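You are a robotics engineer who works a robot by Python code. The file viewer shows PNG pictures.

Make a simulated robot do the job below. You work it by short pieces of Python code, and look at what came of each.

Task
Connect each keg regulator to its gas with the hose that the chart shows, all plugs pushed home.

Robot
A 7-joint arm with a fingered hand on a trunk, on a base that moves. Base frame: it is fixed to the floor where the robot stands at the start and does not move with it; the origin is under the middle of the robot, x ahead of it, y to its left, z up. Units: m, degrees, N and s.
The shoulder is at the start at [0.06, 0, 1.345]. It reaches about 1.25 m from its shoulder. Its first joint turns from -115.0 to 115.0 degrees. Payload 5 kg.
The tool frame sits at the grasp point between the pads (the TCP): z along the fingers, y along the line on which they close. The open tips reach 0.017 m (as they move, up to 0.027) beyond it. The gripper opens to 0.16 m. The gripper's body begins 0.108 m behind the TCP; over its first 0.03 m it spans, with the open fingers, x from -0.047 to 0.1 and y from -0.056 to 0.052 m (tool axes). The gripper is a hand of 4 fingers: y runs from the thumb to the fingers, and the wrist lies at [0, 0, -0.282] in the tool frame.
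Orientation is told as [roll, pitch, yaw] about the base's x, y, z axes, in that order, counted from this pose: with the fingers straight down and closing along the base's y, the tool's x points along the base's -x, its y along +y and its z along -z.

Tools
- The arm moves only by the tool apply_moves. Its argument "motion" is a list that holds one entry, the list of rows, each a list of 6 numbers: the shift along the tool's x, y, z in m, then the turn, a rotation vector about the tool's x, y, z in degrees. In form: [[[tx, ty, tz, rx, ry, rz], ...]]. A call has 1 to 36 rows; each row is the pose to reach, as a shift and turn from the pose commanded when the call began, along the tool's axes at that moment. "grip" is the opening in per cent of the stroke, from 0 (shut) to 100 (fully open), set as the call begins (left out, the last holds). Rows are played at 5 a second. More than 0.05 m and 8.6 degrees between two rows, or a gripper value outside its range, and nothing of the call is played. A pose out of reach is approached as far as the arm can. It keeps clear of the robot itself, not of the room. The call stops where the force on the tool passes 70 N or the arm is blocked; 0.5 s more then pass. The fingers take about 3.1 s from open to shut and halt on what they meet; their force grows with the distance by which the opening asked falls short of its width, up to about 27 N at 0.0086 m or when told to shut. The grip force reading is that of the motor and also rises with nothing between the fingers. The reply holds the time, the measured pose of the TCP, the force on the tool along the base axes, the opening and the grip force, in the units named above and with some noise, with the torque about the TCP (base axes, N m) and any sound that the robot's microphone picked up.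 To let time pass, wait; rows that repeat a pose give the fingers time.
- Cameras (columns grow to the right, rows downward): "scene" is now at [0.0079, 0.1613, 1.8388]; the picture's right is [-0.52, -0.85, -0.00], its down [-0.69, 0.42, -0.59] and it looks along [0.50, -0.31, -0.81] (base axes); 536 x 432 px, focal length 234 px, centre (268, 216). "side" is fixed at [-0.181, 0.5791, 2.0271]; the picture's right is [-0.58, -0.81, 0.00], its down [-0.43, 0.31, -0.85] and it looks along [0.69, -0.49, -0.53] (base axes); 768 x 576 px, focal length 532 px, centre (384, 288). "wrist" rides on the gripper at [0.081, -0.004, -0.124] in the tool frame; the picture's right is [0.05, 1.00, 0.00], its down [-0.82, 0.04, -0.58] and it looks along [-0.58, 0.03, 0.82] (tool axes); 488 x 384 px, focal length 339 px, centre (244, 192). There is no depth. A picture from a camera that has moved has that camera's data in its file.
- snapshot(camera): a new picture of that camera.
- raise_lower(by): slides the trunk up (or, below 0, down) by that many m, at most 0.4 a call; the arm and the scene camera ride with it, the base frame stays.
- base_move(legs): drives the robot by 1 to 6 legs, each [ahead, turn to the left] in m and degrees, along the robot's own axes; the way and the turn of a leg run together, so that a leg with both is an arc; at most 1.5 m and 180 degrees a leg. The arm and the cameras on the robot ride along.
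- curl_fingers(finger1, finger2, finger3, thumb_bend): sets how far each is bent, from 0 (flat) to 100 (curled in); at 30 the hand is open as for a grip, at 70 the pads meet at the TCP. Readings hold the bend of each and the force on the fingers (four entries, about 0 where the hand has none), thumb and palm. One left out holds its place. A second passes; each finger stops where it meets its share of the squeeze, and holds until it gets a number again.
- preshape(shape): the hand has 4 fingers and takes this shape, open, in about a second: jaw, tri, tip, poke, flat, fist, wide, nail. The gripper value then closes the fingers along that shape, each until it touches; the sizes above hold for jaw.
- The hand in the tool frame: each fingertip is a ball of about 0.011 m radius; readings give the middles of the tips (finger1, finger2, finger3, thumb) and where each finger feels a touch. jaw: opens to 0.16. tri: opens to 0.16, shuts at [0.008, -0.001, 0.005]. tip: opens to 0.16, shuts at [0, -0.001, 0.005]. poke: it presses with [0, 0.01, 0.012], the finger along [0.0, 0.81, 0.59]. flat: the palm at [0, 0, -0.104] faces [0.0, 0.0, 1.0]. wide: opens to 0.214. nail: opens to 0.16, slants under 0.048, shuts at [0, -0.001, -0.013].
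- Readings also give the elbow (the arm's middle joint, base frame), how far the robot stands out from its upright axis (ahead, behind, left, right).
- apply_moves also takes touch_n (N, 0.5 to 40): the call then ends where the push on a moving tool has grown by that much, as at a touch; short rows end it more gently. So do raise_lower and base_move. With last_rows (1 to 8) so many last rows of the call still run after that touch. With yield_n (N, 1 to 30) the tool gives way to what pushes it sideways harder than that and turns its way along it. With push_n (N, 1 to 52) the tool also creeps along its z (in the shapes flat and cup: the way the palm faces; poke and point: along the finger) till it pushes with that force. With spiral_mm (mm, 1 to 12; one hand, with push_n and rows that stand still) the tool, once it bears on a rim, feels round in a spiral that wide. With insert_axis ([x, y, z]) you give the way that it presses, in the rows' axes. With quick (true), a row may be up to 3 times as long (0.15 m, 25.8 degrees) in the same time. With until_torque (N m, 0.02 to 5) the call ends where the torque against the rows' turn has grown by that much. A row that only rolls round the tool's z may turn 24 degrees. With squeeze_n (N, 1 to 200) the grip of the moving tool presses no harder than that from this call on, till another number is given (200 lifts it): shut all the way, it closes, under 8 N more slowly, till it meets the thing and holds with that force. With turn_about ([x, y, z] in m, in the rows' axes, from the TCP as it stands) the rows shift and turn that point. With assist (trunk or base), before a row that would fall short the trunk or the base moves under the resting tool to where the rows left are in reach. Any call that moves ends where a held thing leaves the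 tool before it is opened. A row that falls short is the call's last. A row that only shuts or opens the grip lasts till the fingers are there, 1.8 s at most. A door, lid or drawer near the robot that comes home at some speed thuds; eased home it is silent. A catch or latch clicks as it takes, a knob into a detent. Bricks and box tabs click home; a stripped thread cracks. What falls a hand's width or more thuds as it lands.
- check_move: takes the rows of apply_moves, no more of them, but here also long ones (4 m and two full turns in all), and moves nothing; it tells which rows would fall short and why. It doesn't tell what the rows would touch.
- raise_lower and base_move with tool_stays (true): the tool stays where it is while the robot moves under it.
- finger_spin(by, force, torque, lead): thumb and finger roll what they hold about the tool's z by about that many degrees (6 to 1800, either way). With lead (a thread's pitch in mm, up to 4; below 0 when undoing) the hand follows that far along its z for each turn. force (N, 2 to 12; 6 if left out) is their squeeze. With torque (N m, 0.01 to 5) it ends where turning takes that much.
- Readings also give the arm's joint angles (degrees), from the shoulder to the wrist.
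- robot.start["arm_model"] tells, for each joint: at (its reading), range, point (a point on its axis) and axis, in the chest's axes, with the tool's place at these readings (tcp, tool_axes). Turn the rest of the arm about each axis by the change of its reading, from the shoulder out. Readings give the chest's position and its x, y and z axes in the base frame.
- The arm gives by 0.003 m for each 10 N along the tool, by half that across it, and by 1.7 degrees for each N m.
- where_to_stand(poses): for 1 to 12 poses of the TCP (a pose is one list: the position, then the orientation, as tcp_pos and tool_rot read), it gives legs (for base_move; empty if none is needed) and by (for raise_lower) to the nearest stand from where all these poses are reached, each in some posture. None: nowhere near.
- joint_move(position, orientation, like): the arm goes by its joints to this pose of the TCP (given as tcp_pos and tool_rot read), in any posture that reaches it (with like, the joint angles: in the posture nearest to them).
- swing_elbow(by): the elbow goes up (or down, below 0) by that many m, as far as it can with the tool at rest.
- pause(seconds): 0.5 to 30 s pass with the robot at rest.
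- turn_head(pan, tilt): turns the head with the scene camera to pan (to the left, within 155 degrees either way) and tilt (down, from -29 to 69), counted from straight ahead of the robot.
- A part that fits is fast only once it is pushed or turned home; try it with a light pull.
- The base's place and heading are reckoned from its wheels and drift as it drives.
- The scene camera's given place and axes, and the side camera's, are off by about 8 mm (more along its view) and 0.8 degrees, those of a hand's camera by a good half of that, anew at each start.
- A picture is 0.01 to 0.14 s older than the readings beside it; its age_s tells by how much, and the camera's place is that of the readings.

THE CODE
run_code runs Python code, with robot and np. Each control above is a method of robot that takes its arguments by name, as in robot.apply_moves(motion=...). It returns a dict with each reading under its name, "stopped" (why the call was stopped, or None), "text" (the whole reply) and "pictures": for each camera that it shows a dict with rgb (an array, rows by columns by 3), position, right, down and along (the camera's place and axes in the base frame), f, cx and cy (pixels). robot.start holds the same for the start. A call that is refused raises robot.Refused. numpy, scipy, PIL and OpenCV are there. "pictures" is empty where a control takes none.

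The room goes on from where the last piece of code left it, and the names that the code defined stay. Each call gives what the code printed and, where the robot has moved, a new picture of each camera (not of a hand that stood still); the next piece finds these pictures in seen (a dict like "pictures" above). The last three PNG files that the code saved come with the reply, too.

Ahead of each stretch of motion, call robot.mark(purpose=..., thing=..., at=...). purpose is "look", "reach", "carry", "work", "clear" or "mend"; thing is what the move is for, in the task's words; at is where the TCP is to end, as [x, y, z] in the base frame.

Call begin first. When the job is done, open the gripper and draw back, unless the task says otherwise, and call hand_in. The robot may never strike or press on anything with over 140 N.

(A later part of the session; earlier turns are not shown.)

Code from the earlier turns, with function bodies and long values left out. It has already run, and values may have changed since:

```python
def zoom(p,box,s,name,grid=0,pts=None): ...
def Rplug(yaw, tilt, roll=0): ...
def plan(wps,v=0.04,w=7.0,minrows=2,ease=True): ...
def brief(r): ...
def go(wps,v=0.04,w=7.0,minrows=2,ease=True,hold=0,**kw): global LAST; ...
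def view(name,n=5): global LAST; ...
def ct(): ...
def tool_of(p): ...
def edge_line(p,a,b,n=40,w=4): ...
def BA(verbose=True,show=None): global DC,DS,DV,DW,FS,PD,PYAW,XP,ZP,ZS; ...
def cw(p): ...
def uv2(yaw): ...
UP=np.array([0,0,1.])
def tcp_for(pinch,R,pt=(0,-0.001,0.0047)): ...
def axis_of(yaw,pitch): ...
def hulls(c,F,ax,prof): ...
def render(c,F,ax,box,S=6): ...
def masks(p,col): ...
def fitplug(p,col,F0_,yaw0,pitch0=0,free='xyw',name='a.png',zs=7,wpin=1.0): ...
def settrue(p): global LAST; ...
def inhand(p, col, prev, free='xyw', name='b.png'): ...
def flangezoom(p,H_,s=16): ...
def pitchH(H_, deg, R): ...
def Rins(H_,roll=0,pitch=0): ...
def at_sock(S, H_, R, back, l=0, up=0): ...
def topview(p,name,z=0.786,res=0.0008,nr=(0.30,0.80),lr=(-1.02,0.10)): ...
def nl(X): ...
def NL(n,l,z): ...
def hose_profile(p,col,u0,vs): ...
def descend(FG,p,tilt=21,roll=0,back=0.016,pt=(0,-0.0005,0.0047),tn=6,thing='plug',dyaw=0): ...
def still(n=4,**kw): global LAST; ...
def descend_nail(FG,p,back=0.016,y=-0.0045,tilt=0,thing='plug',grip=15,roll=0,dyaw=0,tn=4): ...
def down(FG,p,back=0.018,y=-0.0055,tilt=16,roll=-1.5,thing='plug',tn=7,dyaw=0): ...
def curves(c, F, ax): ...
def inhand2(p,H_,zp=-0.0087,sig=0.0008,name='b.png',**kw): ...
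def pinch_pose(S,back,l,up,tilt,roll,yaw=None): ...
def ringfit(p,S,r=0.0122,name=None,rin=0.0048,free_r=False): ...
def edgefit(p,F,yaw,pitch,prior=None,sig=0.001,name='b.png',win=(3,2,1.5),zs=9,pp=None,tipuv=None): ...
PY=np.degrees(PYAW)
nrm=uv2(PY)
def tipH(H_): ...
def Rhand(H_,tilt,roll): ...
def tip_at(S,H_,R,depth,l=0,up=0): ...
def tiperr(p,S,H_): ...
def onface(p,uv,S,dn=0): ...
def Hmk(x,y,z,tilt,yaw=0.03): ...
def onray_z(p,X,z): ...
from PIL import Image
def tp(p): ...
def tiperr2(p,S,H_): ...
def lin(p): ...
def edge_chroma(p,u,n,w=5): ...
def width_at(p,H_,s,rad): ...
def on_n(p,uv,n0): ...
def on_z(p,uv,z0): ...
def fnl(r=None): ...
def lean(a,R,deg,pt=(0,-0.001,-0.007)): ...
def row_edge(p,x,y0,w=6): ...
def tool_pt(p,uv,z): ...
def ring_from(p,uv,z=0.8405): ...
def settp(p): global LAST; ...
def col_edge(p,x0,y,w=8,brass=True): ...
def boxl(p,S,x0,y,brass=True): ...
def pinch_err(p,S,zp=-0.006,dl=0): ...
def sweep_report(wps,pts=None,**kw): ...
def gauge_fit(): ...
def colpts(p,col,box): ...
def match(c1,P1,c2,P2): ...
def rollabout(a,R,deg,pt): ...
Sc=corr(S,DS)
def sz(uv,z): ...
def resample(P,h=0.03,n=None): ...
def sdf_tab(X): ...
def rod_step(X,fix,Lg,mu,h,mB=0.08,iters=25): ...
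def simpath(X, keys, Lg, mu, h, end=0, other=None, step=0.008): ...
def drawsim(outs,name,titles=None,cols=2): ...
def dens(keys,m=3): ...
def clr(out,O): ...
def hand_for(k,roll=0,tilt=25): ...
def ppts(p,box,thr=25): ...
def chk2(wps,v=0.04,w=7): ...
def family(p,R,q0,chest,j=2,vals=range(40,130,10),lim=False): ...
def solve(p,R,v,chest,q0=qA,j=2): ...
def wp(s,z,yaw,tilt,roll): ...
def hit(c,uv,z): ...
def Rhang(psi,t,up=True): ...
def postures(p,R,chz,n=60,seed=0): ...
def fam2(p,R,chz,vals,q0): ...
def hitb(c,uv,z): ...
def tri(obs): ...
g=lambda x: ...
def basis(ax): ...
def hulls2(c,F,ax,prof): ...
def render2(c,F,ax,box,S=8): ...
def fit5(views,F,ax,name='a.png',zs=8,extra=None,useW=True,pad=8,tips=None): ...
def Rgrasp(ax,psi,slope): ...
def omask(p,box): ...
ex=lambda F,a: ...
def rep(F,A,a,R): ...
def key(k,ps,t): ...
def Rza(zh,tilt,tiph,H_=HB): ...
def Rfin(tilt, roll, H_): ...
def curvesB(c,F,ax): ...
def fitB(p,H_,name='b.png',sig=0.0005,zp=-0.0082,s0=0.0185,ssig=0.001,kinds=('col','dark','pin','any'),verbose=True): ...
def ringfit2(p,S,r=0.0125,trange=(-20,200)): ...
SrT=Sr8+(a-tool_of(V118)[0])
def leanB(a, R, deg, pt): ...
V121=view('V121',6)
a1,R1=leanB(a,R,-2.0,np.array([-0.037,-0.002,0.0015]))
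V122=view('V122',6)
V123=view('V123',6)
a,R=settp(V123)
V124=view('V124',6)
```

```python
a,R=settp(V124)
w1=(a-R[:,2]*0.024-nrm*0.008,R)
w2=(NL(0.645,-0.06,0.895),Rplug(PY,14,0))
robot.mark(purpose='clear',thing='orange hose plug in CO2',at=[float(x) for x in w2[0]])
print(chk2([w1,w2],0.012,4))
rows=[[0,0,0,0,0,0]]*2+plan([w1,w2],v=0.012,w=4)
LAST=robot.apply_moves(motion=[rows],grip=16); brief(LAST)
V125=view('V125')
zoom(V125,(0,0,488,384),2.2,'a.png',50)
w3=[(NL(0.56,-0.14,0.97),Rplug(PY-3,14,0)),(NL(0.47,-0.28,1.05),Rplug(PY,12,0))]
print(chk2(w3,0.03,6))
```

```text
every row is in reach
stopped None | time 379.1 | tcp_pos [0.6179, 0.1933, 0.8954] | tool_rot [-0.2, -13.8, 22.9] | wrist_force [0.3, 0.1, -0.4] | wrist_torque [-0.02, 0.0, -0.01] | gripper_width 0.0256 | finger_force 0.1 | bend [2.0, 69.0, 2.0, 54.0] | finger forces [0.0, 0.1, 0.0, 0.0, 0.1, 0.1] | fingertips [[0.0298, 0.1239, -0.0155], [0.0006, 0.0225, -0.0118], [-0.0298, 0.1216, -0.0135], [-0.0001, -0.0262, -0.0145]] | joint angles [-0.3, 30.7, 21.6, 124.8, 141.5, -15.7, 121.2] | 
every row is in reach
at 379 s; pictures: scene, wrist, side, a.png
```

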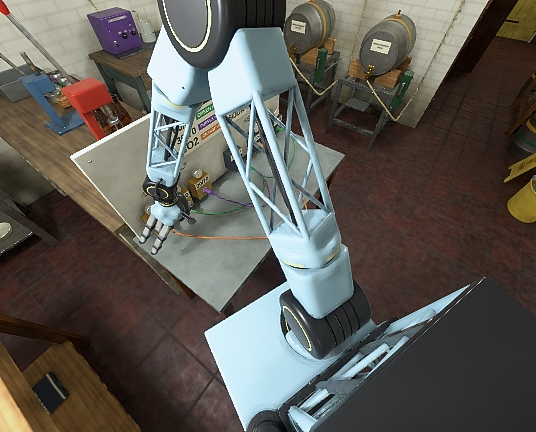

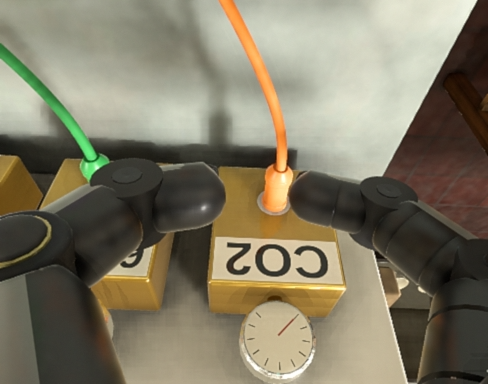

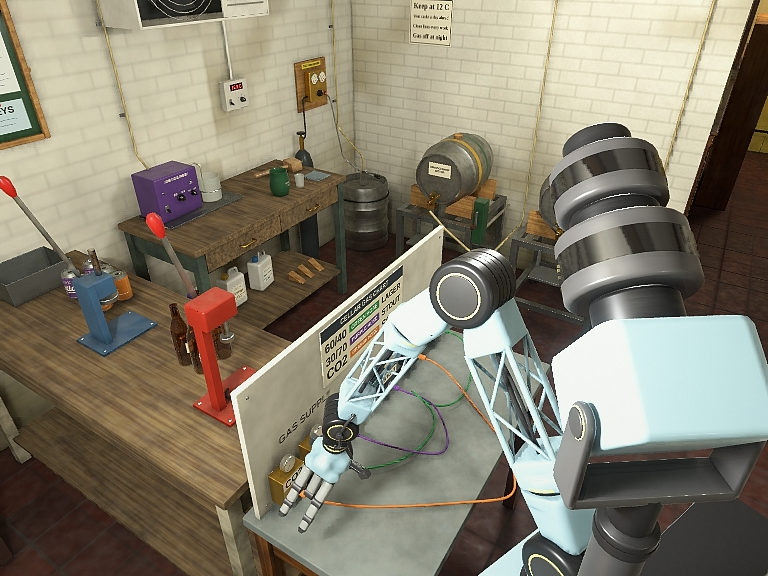

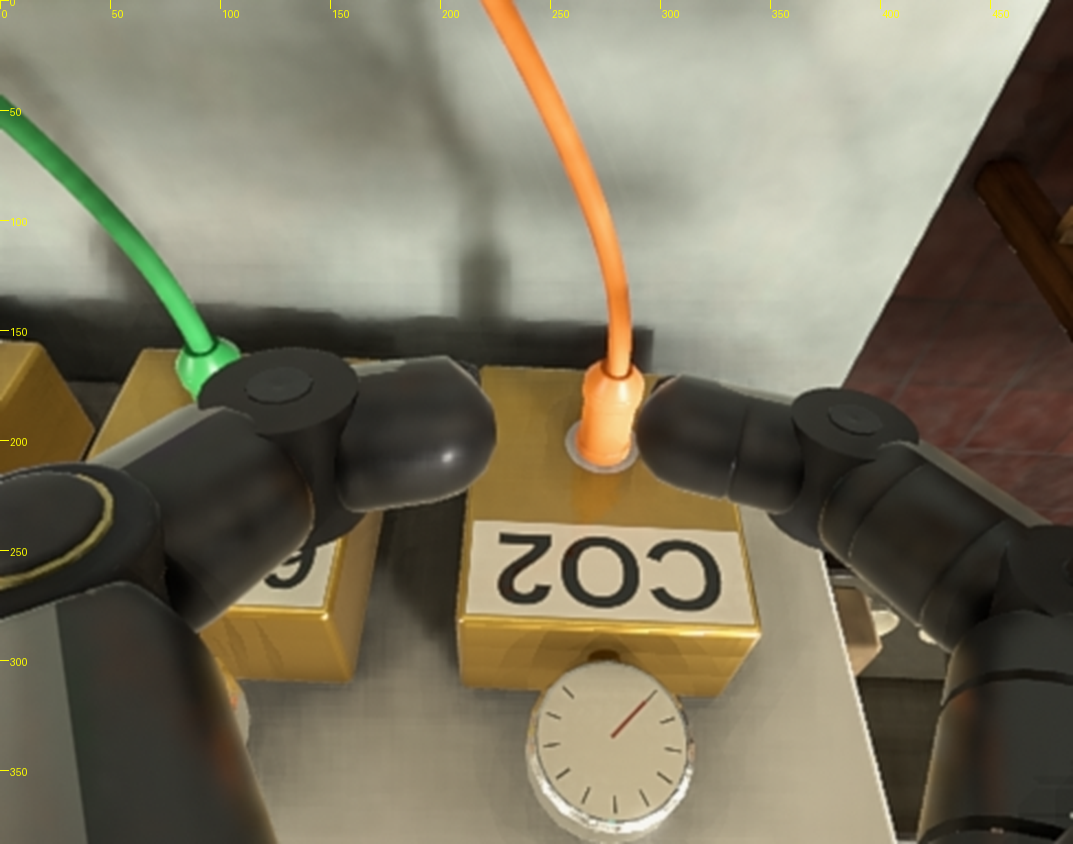

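```python
settp(V125)
w3=[(NL(0.55,-0.16,0.97),Rplug(PY,14,0)),(NL(0.42,-0.38,1.02),Rplug(PY,14,0)),(NL(0.33,-0.58,1.03),Rplug(PY,15,0))]
t1=chk2(w3,0.035,6); print(t1)
if not t1.startswith('every'):
    w3=[(NL(0.55,-0.16,0.97),Rplug(PY+5,12,0)),(NL(0.44,-0.38,1.02),Rplug(PY+15,6,0)),(NL(0.33,-0.58,1.03),Rplug(PY+20,3,0))]; t1=chk2(w3,0.035,6); print(t1)
if t1.startswith('every'):
    robot.mark(purpose='clear',thing='hoses and regulators',at=[float(x) for x in w3[-1][0]])
    go(w3,v=0.035,w=6,grip=100)
    V126=view('V126',6)
    S2=dict(Sc); S2['rgb']=np.mean([robot.snapshot(camera='side')['pictures']['side']['rgb'].astype(float) for i in range(6)],0)
    zoom(S2,(240,250,580,560),3.6,'a.png')
    Image.fromarray(np.clip(V126['rgb'],0,255).astype(np.uint8)).rotate(180).resize((1220,960),Image.LANCZOS).save('b.png')
```

```text
every row is in reach
stopped None | time 383.8 | tcp_pos [0.5257, -0.4092, 1.0282] | tool_rot [0.1, -14.9, 22.9] | wrist_force [0.4, 0.3, -0.1] | wrist_torque [-0.03, 0.03, 0.0] | gripper_width 0.16 | finger_force 0.1 | bend [2.0, 30.0, 2.0, 30.0] | finger forces [0.1, 0.0, 0.0, 0.1, 0.0, 0.0] | fingertips [[0.0298, 0.1239, -0.0155], [0.0002, 0.0912, 0.0059], [-0.0298, 0.1216, -0.0135], [0.0004, -0.093, 0.0042]] | joint angles [97.7, 42.5, 68.9, 111.6, 143.5, -47.7, 53.5] |
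at 384 s; pictures: scene, wrist, side, a.png, b.png
```

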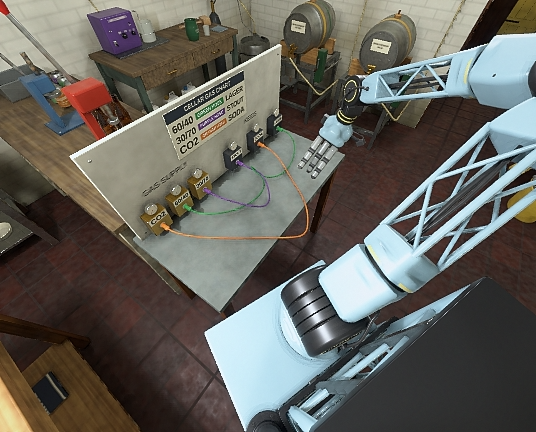

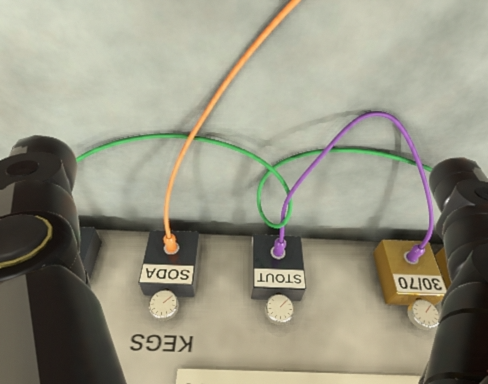

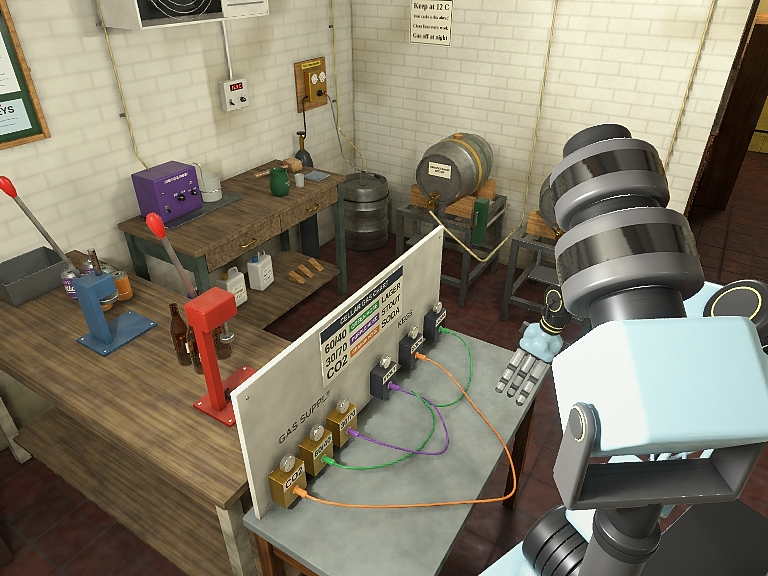

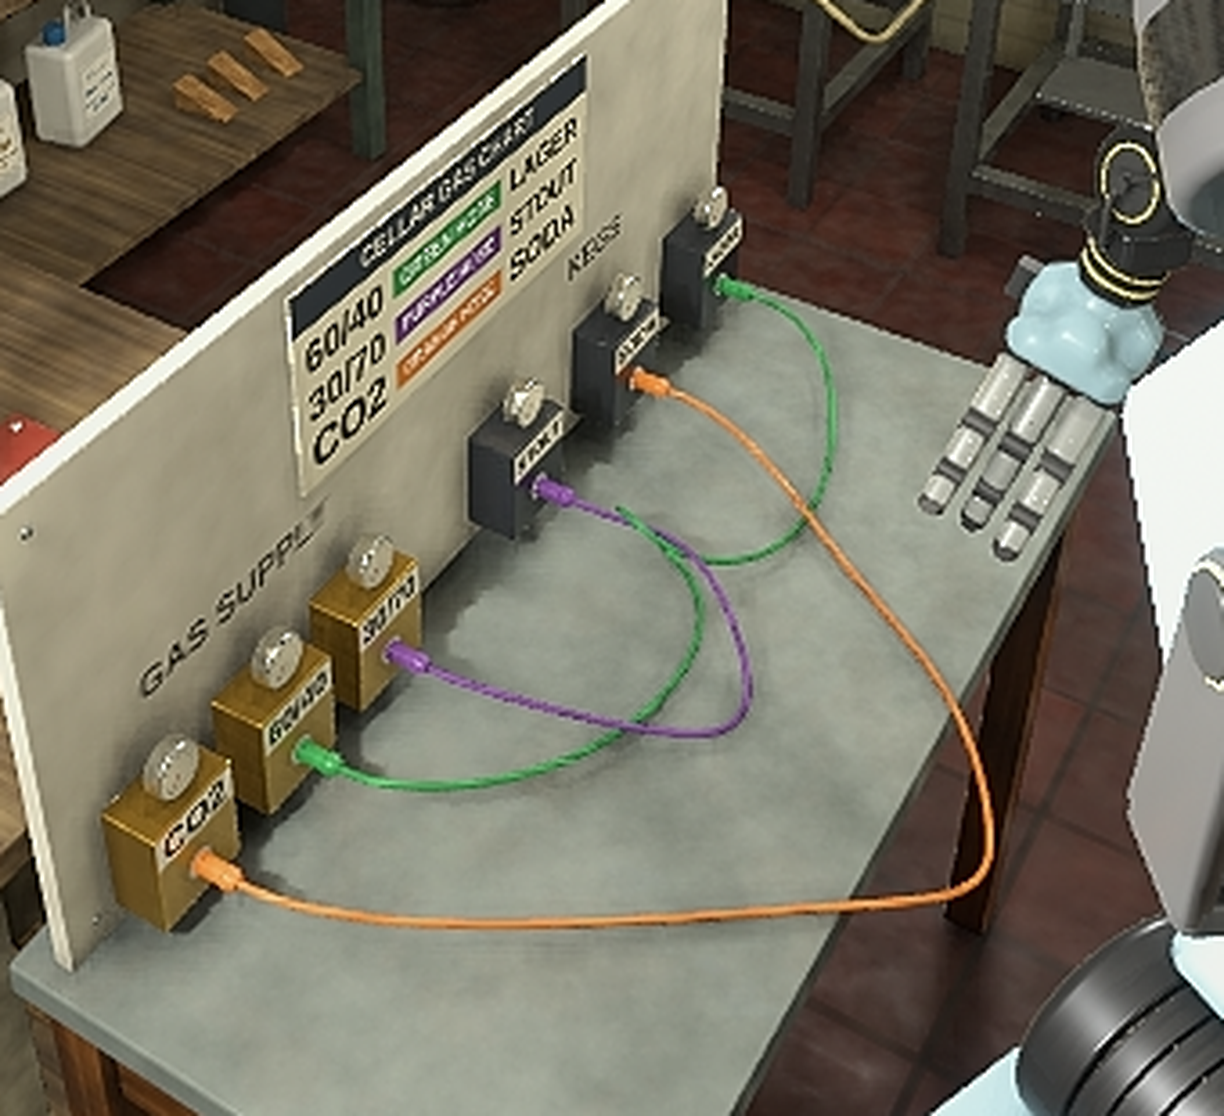

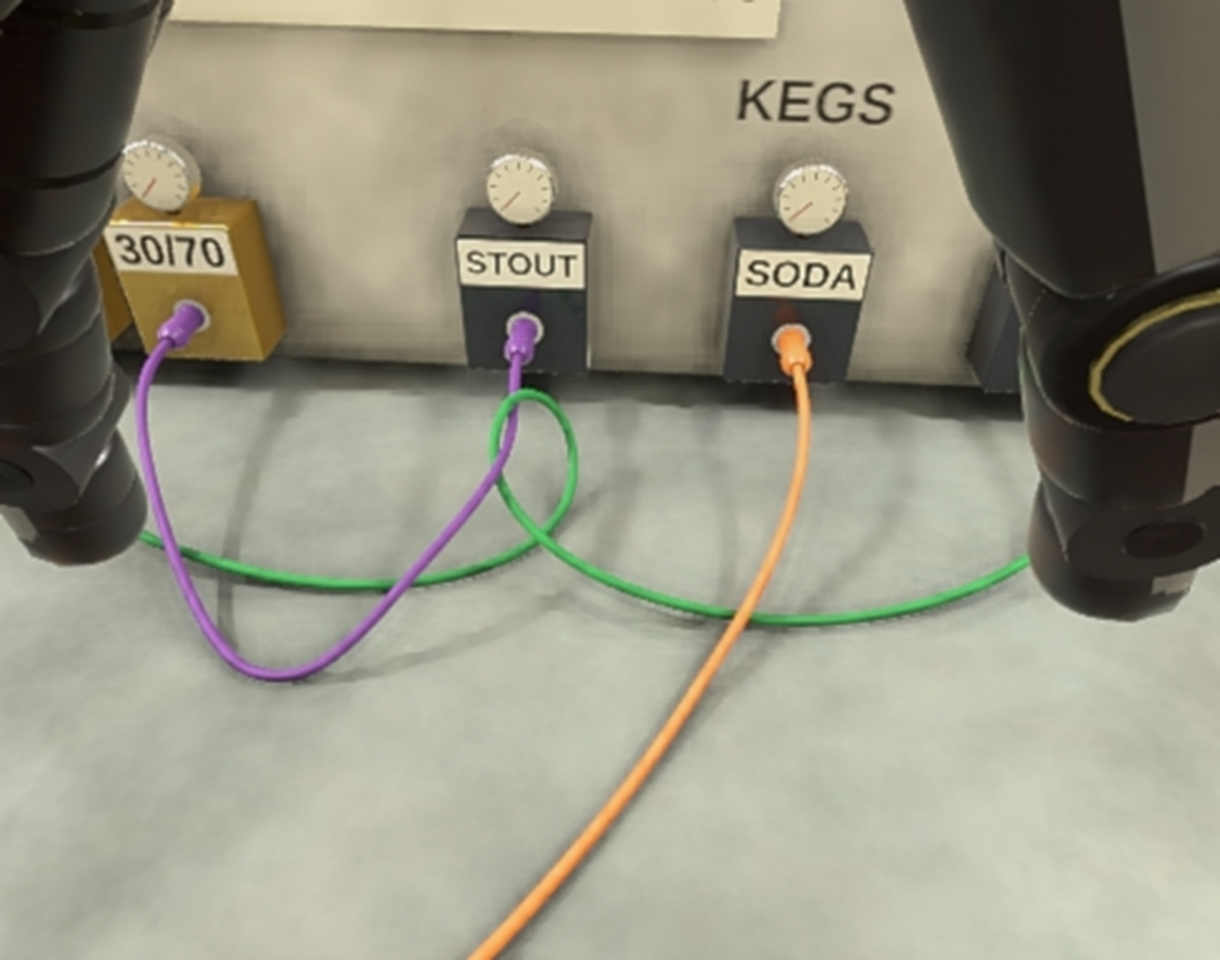

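```python
c=cw(V126); ims=[]
for nm,uv in [('SODA',(171,247)),('STOUT',(278.5,252)),('30/70',(412,256))]:
    im=np.array(zoom(V126,(uv[0]-22,uv[1]-26,uv[0]+22,uv[1]+18),10,None))[::-1,::-1].copy(); ims.append(im)
row2=[]
for uv in [(418,356),(393,386),(353,433),(327,460),(302,492),(444,331)]:
    row2.append(np.array(zoom(S2,(uv[0]-11,uv[1]-11,uv[0]+11,uv[1]+11),10,None)))
Image.fromarray(np.vstack([np.hstack(ims),np.hstack(row2)])).save('a.png')
```

```text
at 384 s; pictures: a.png
```

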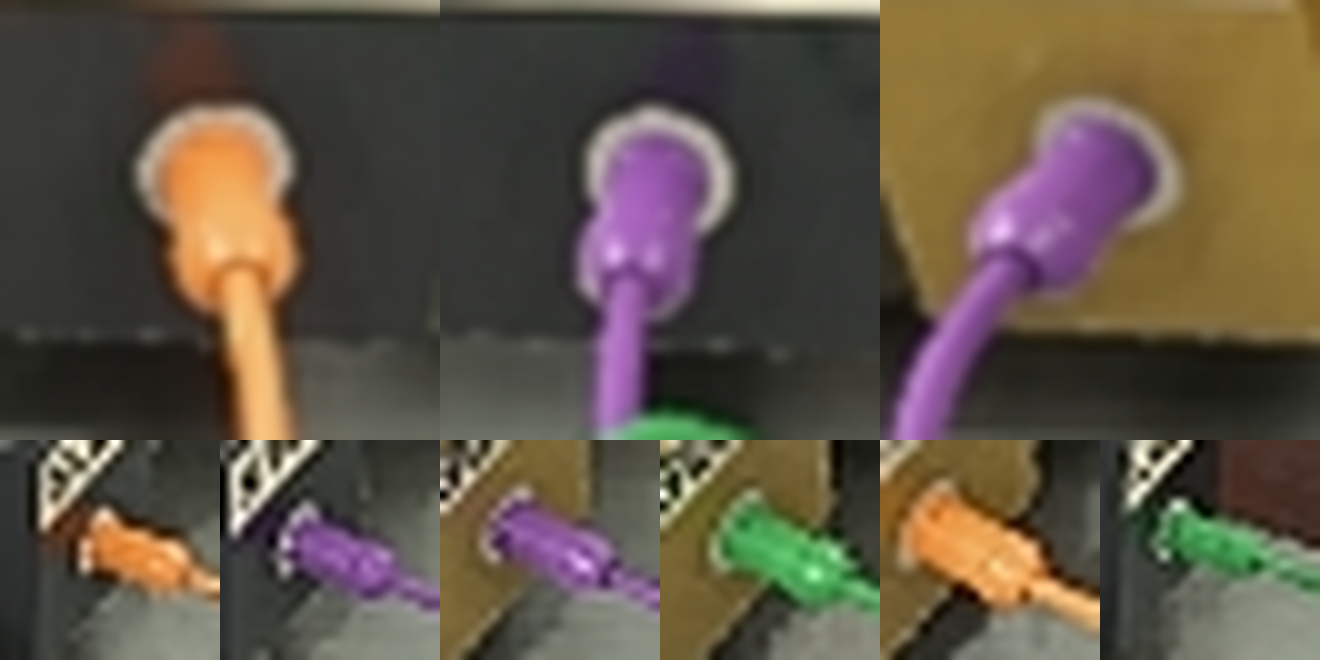

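Request:
hand_in()

```text
Handed in.
```

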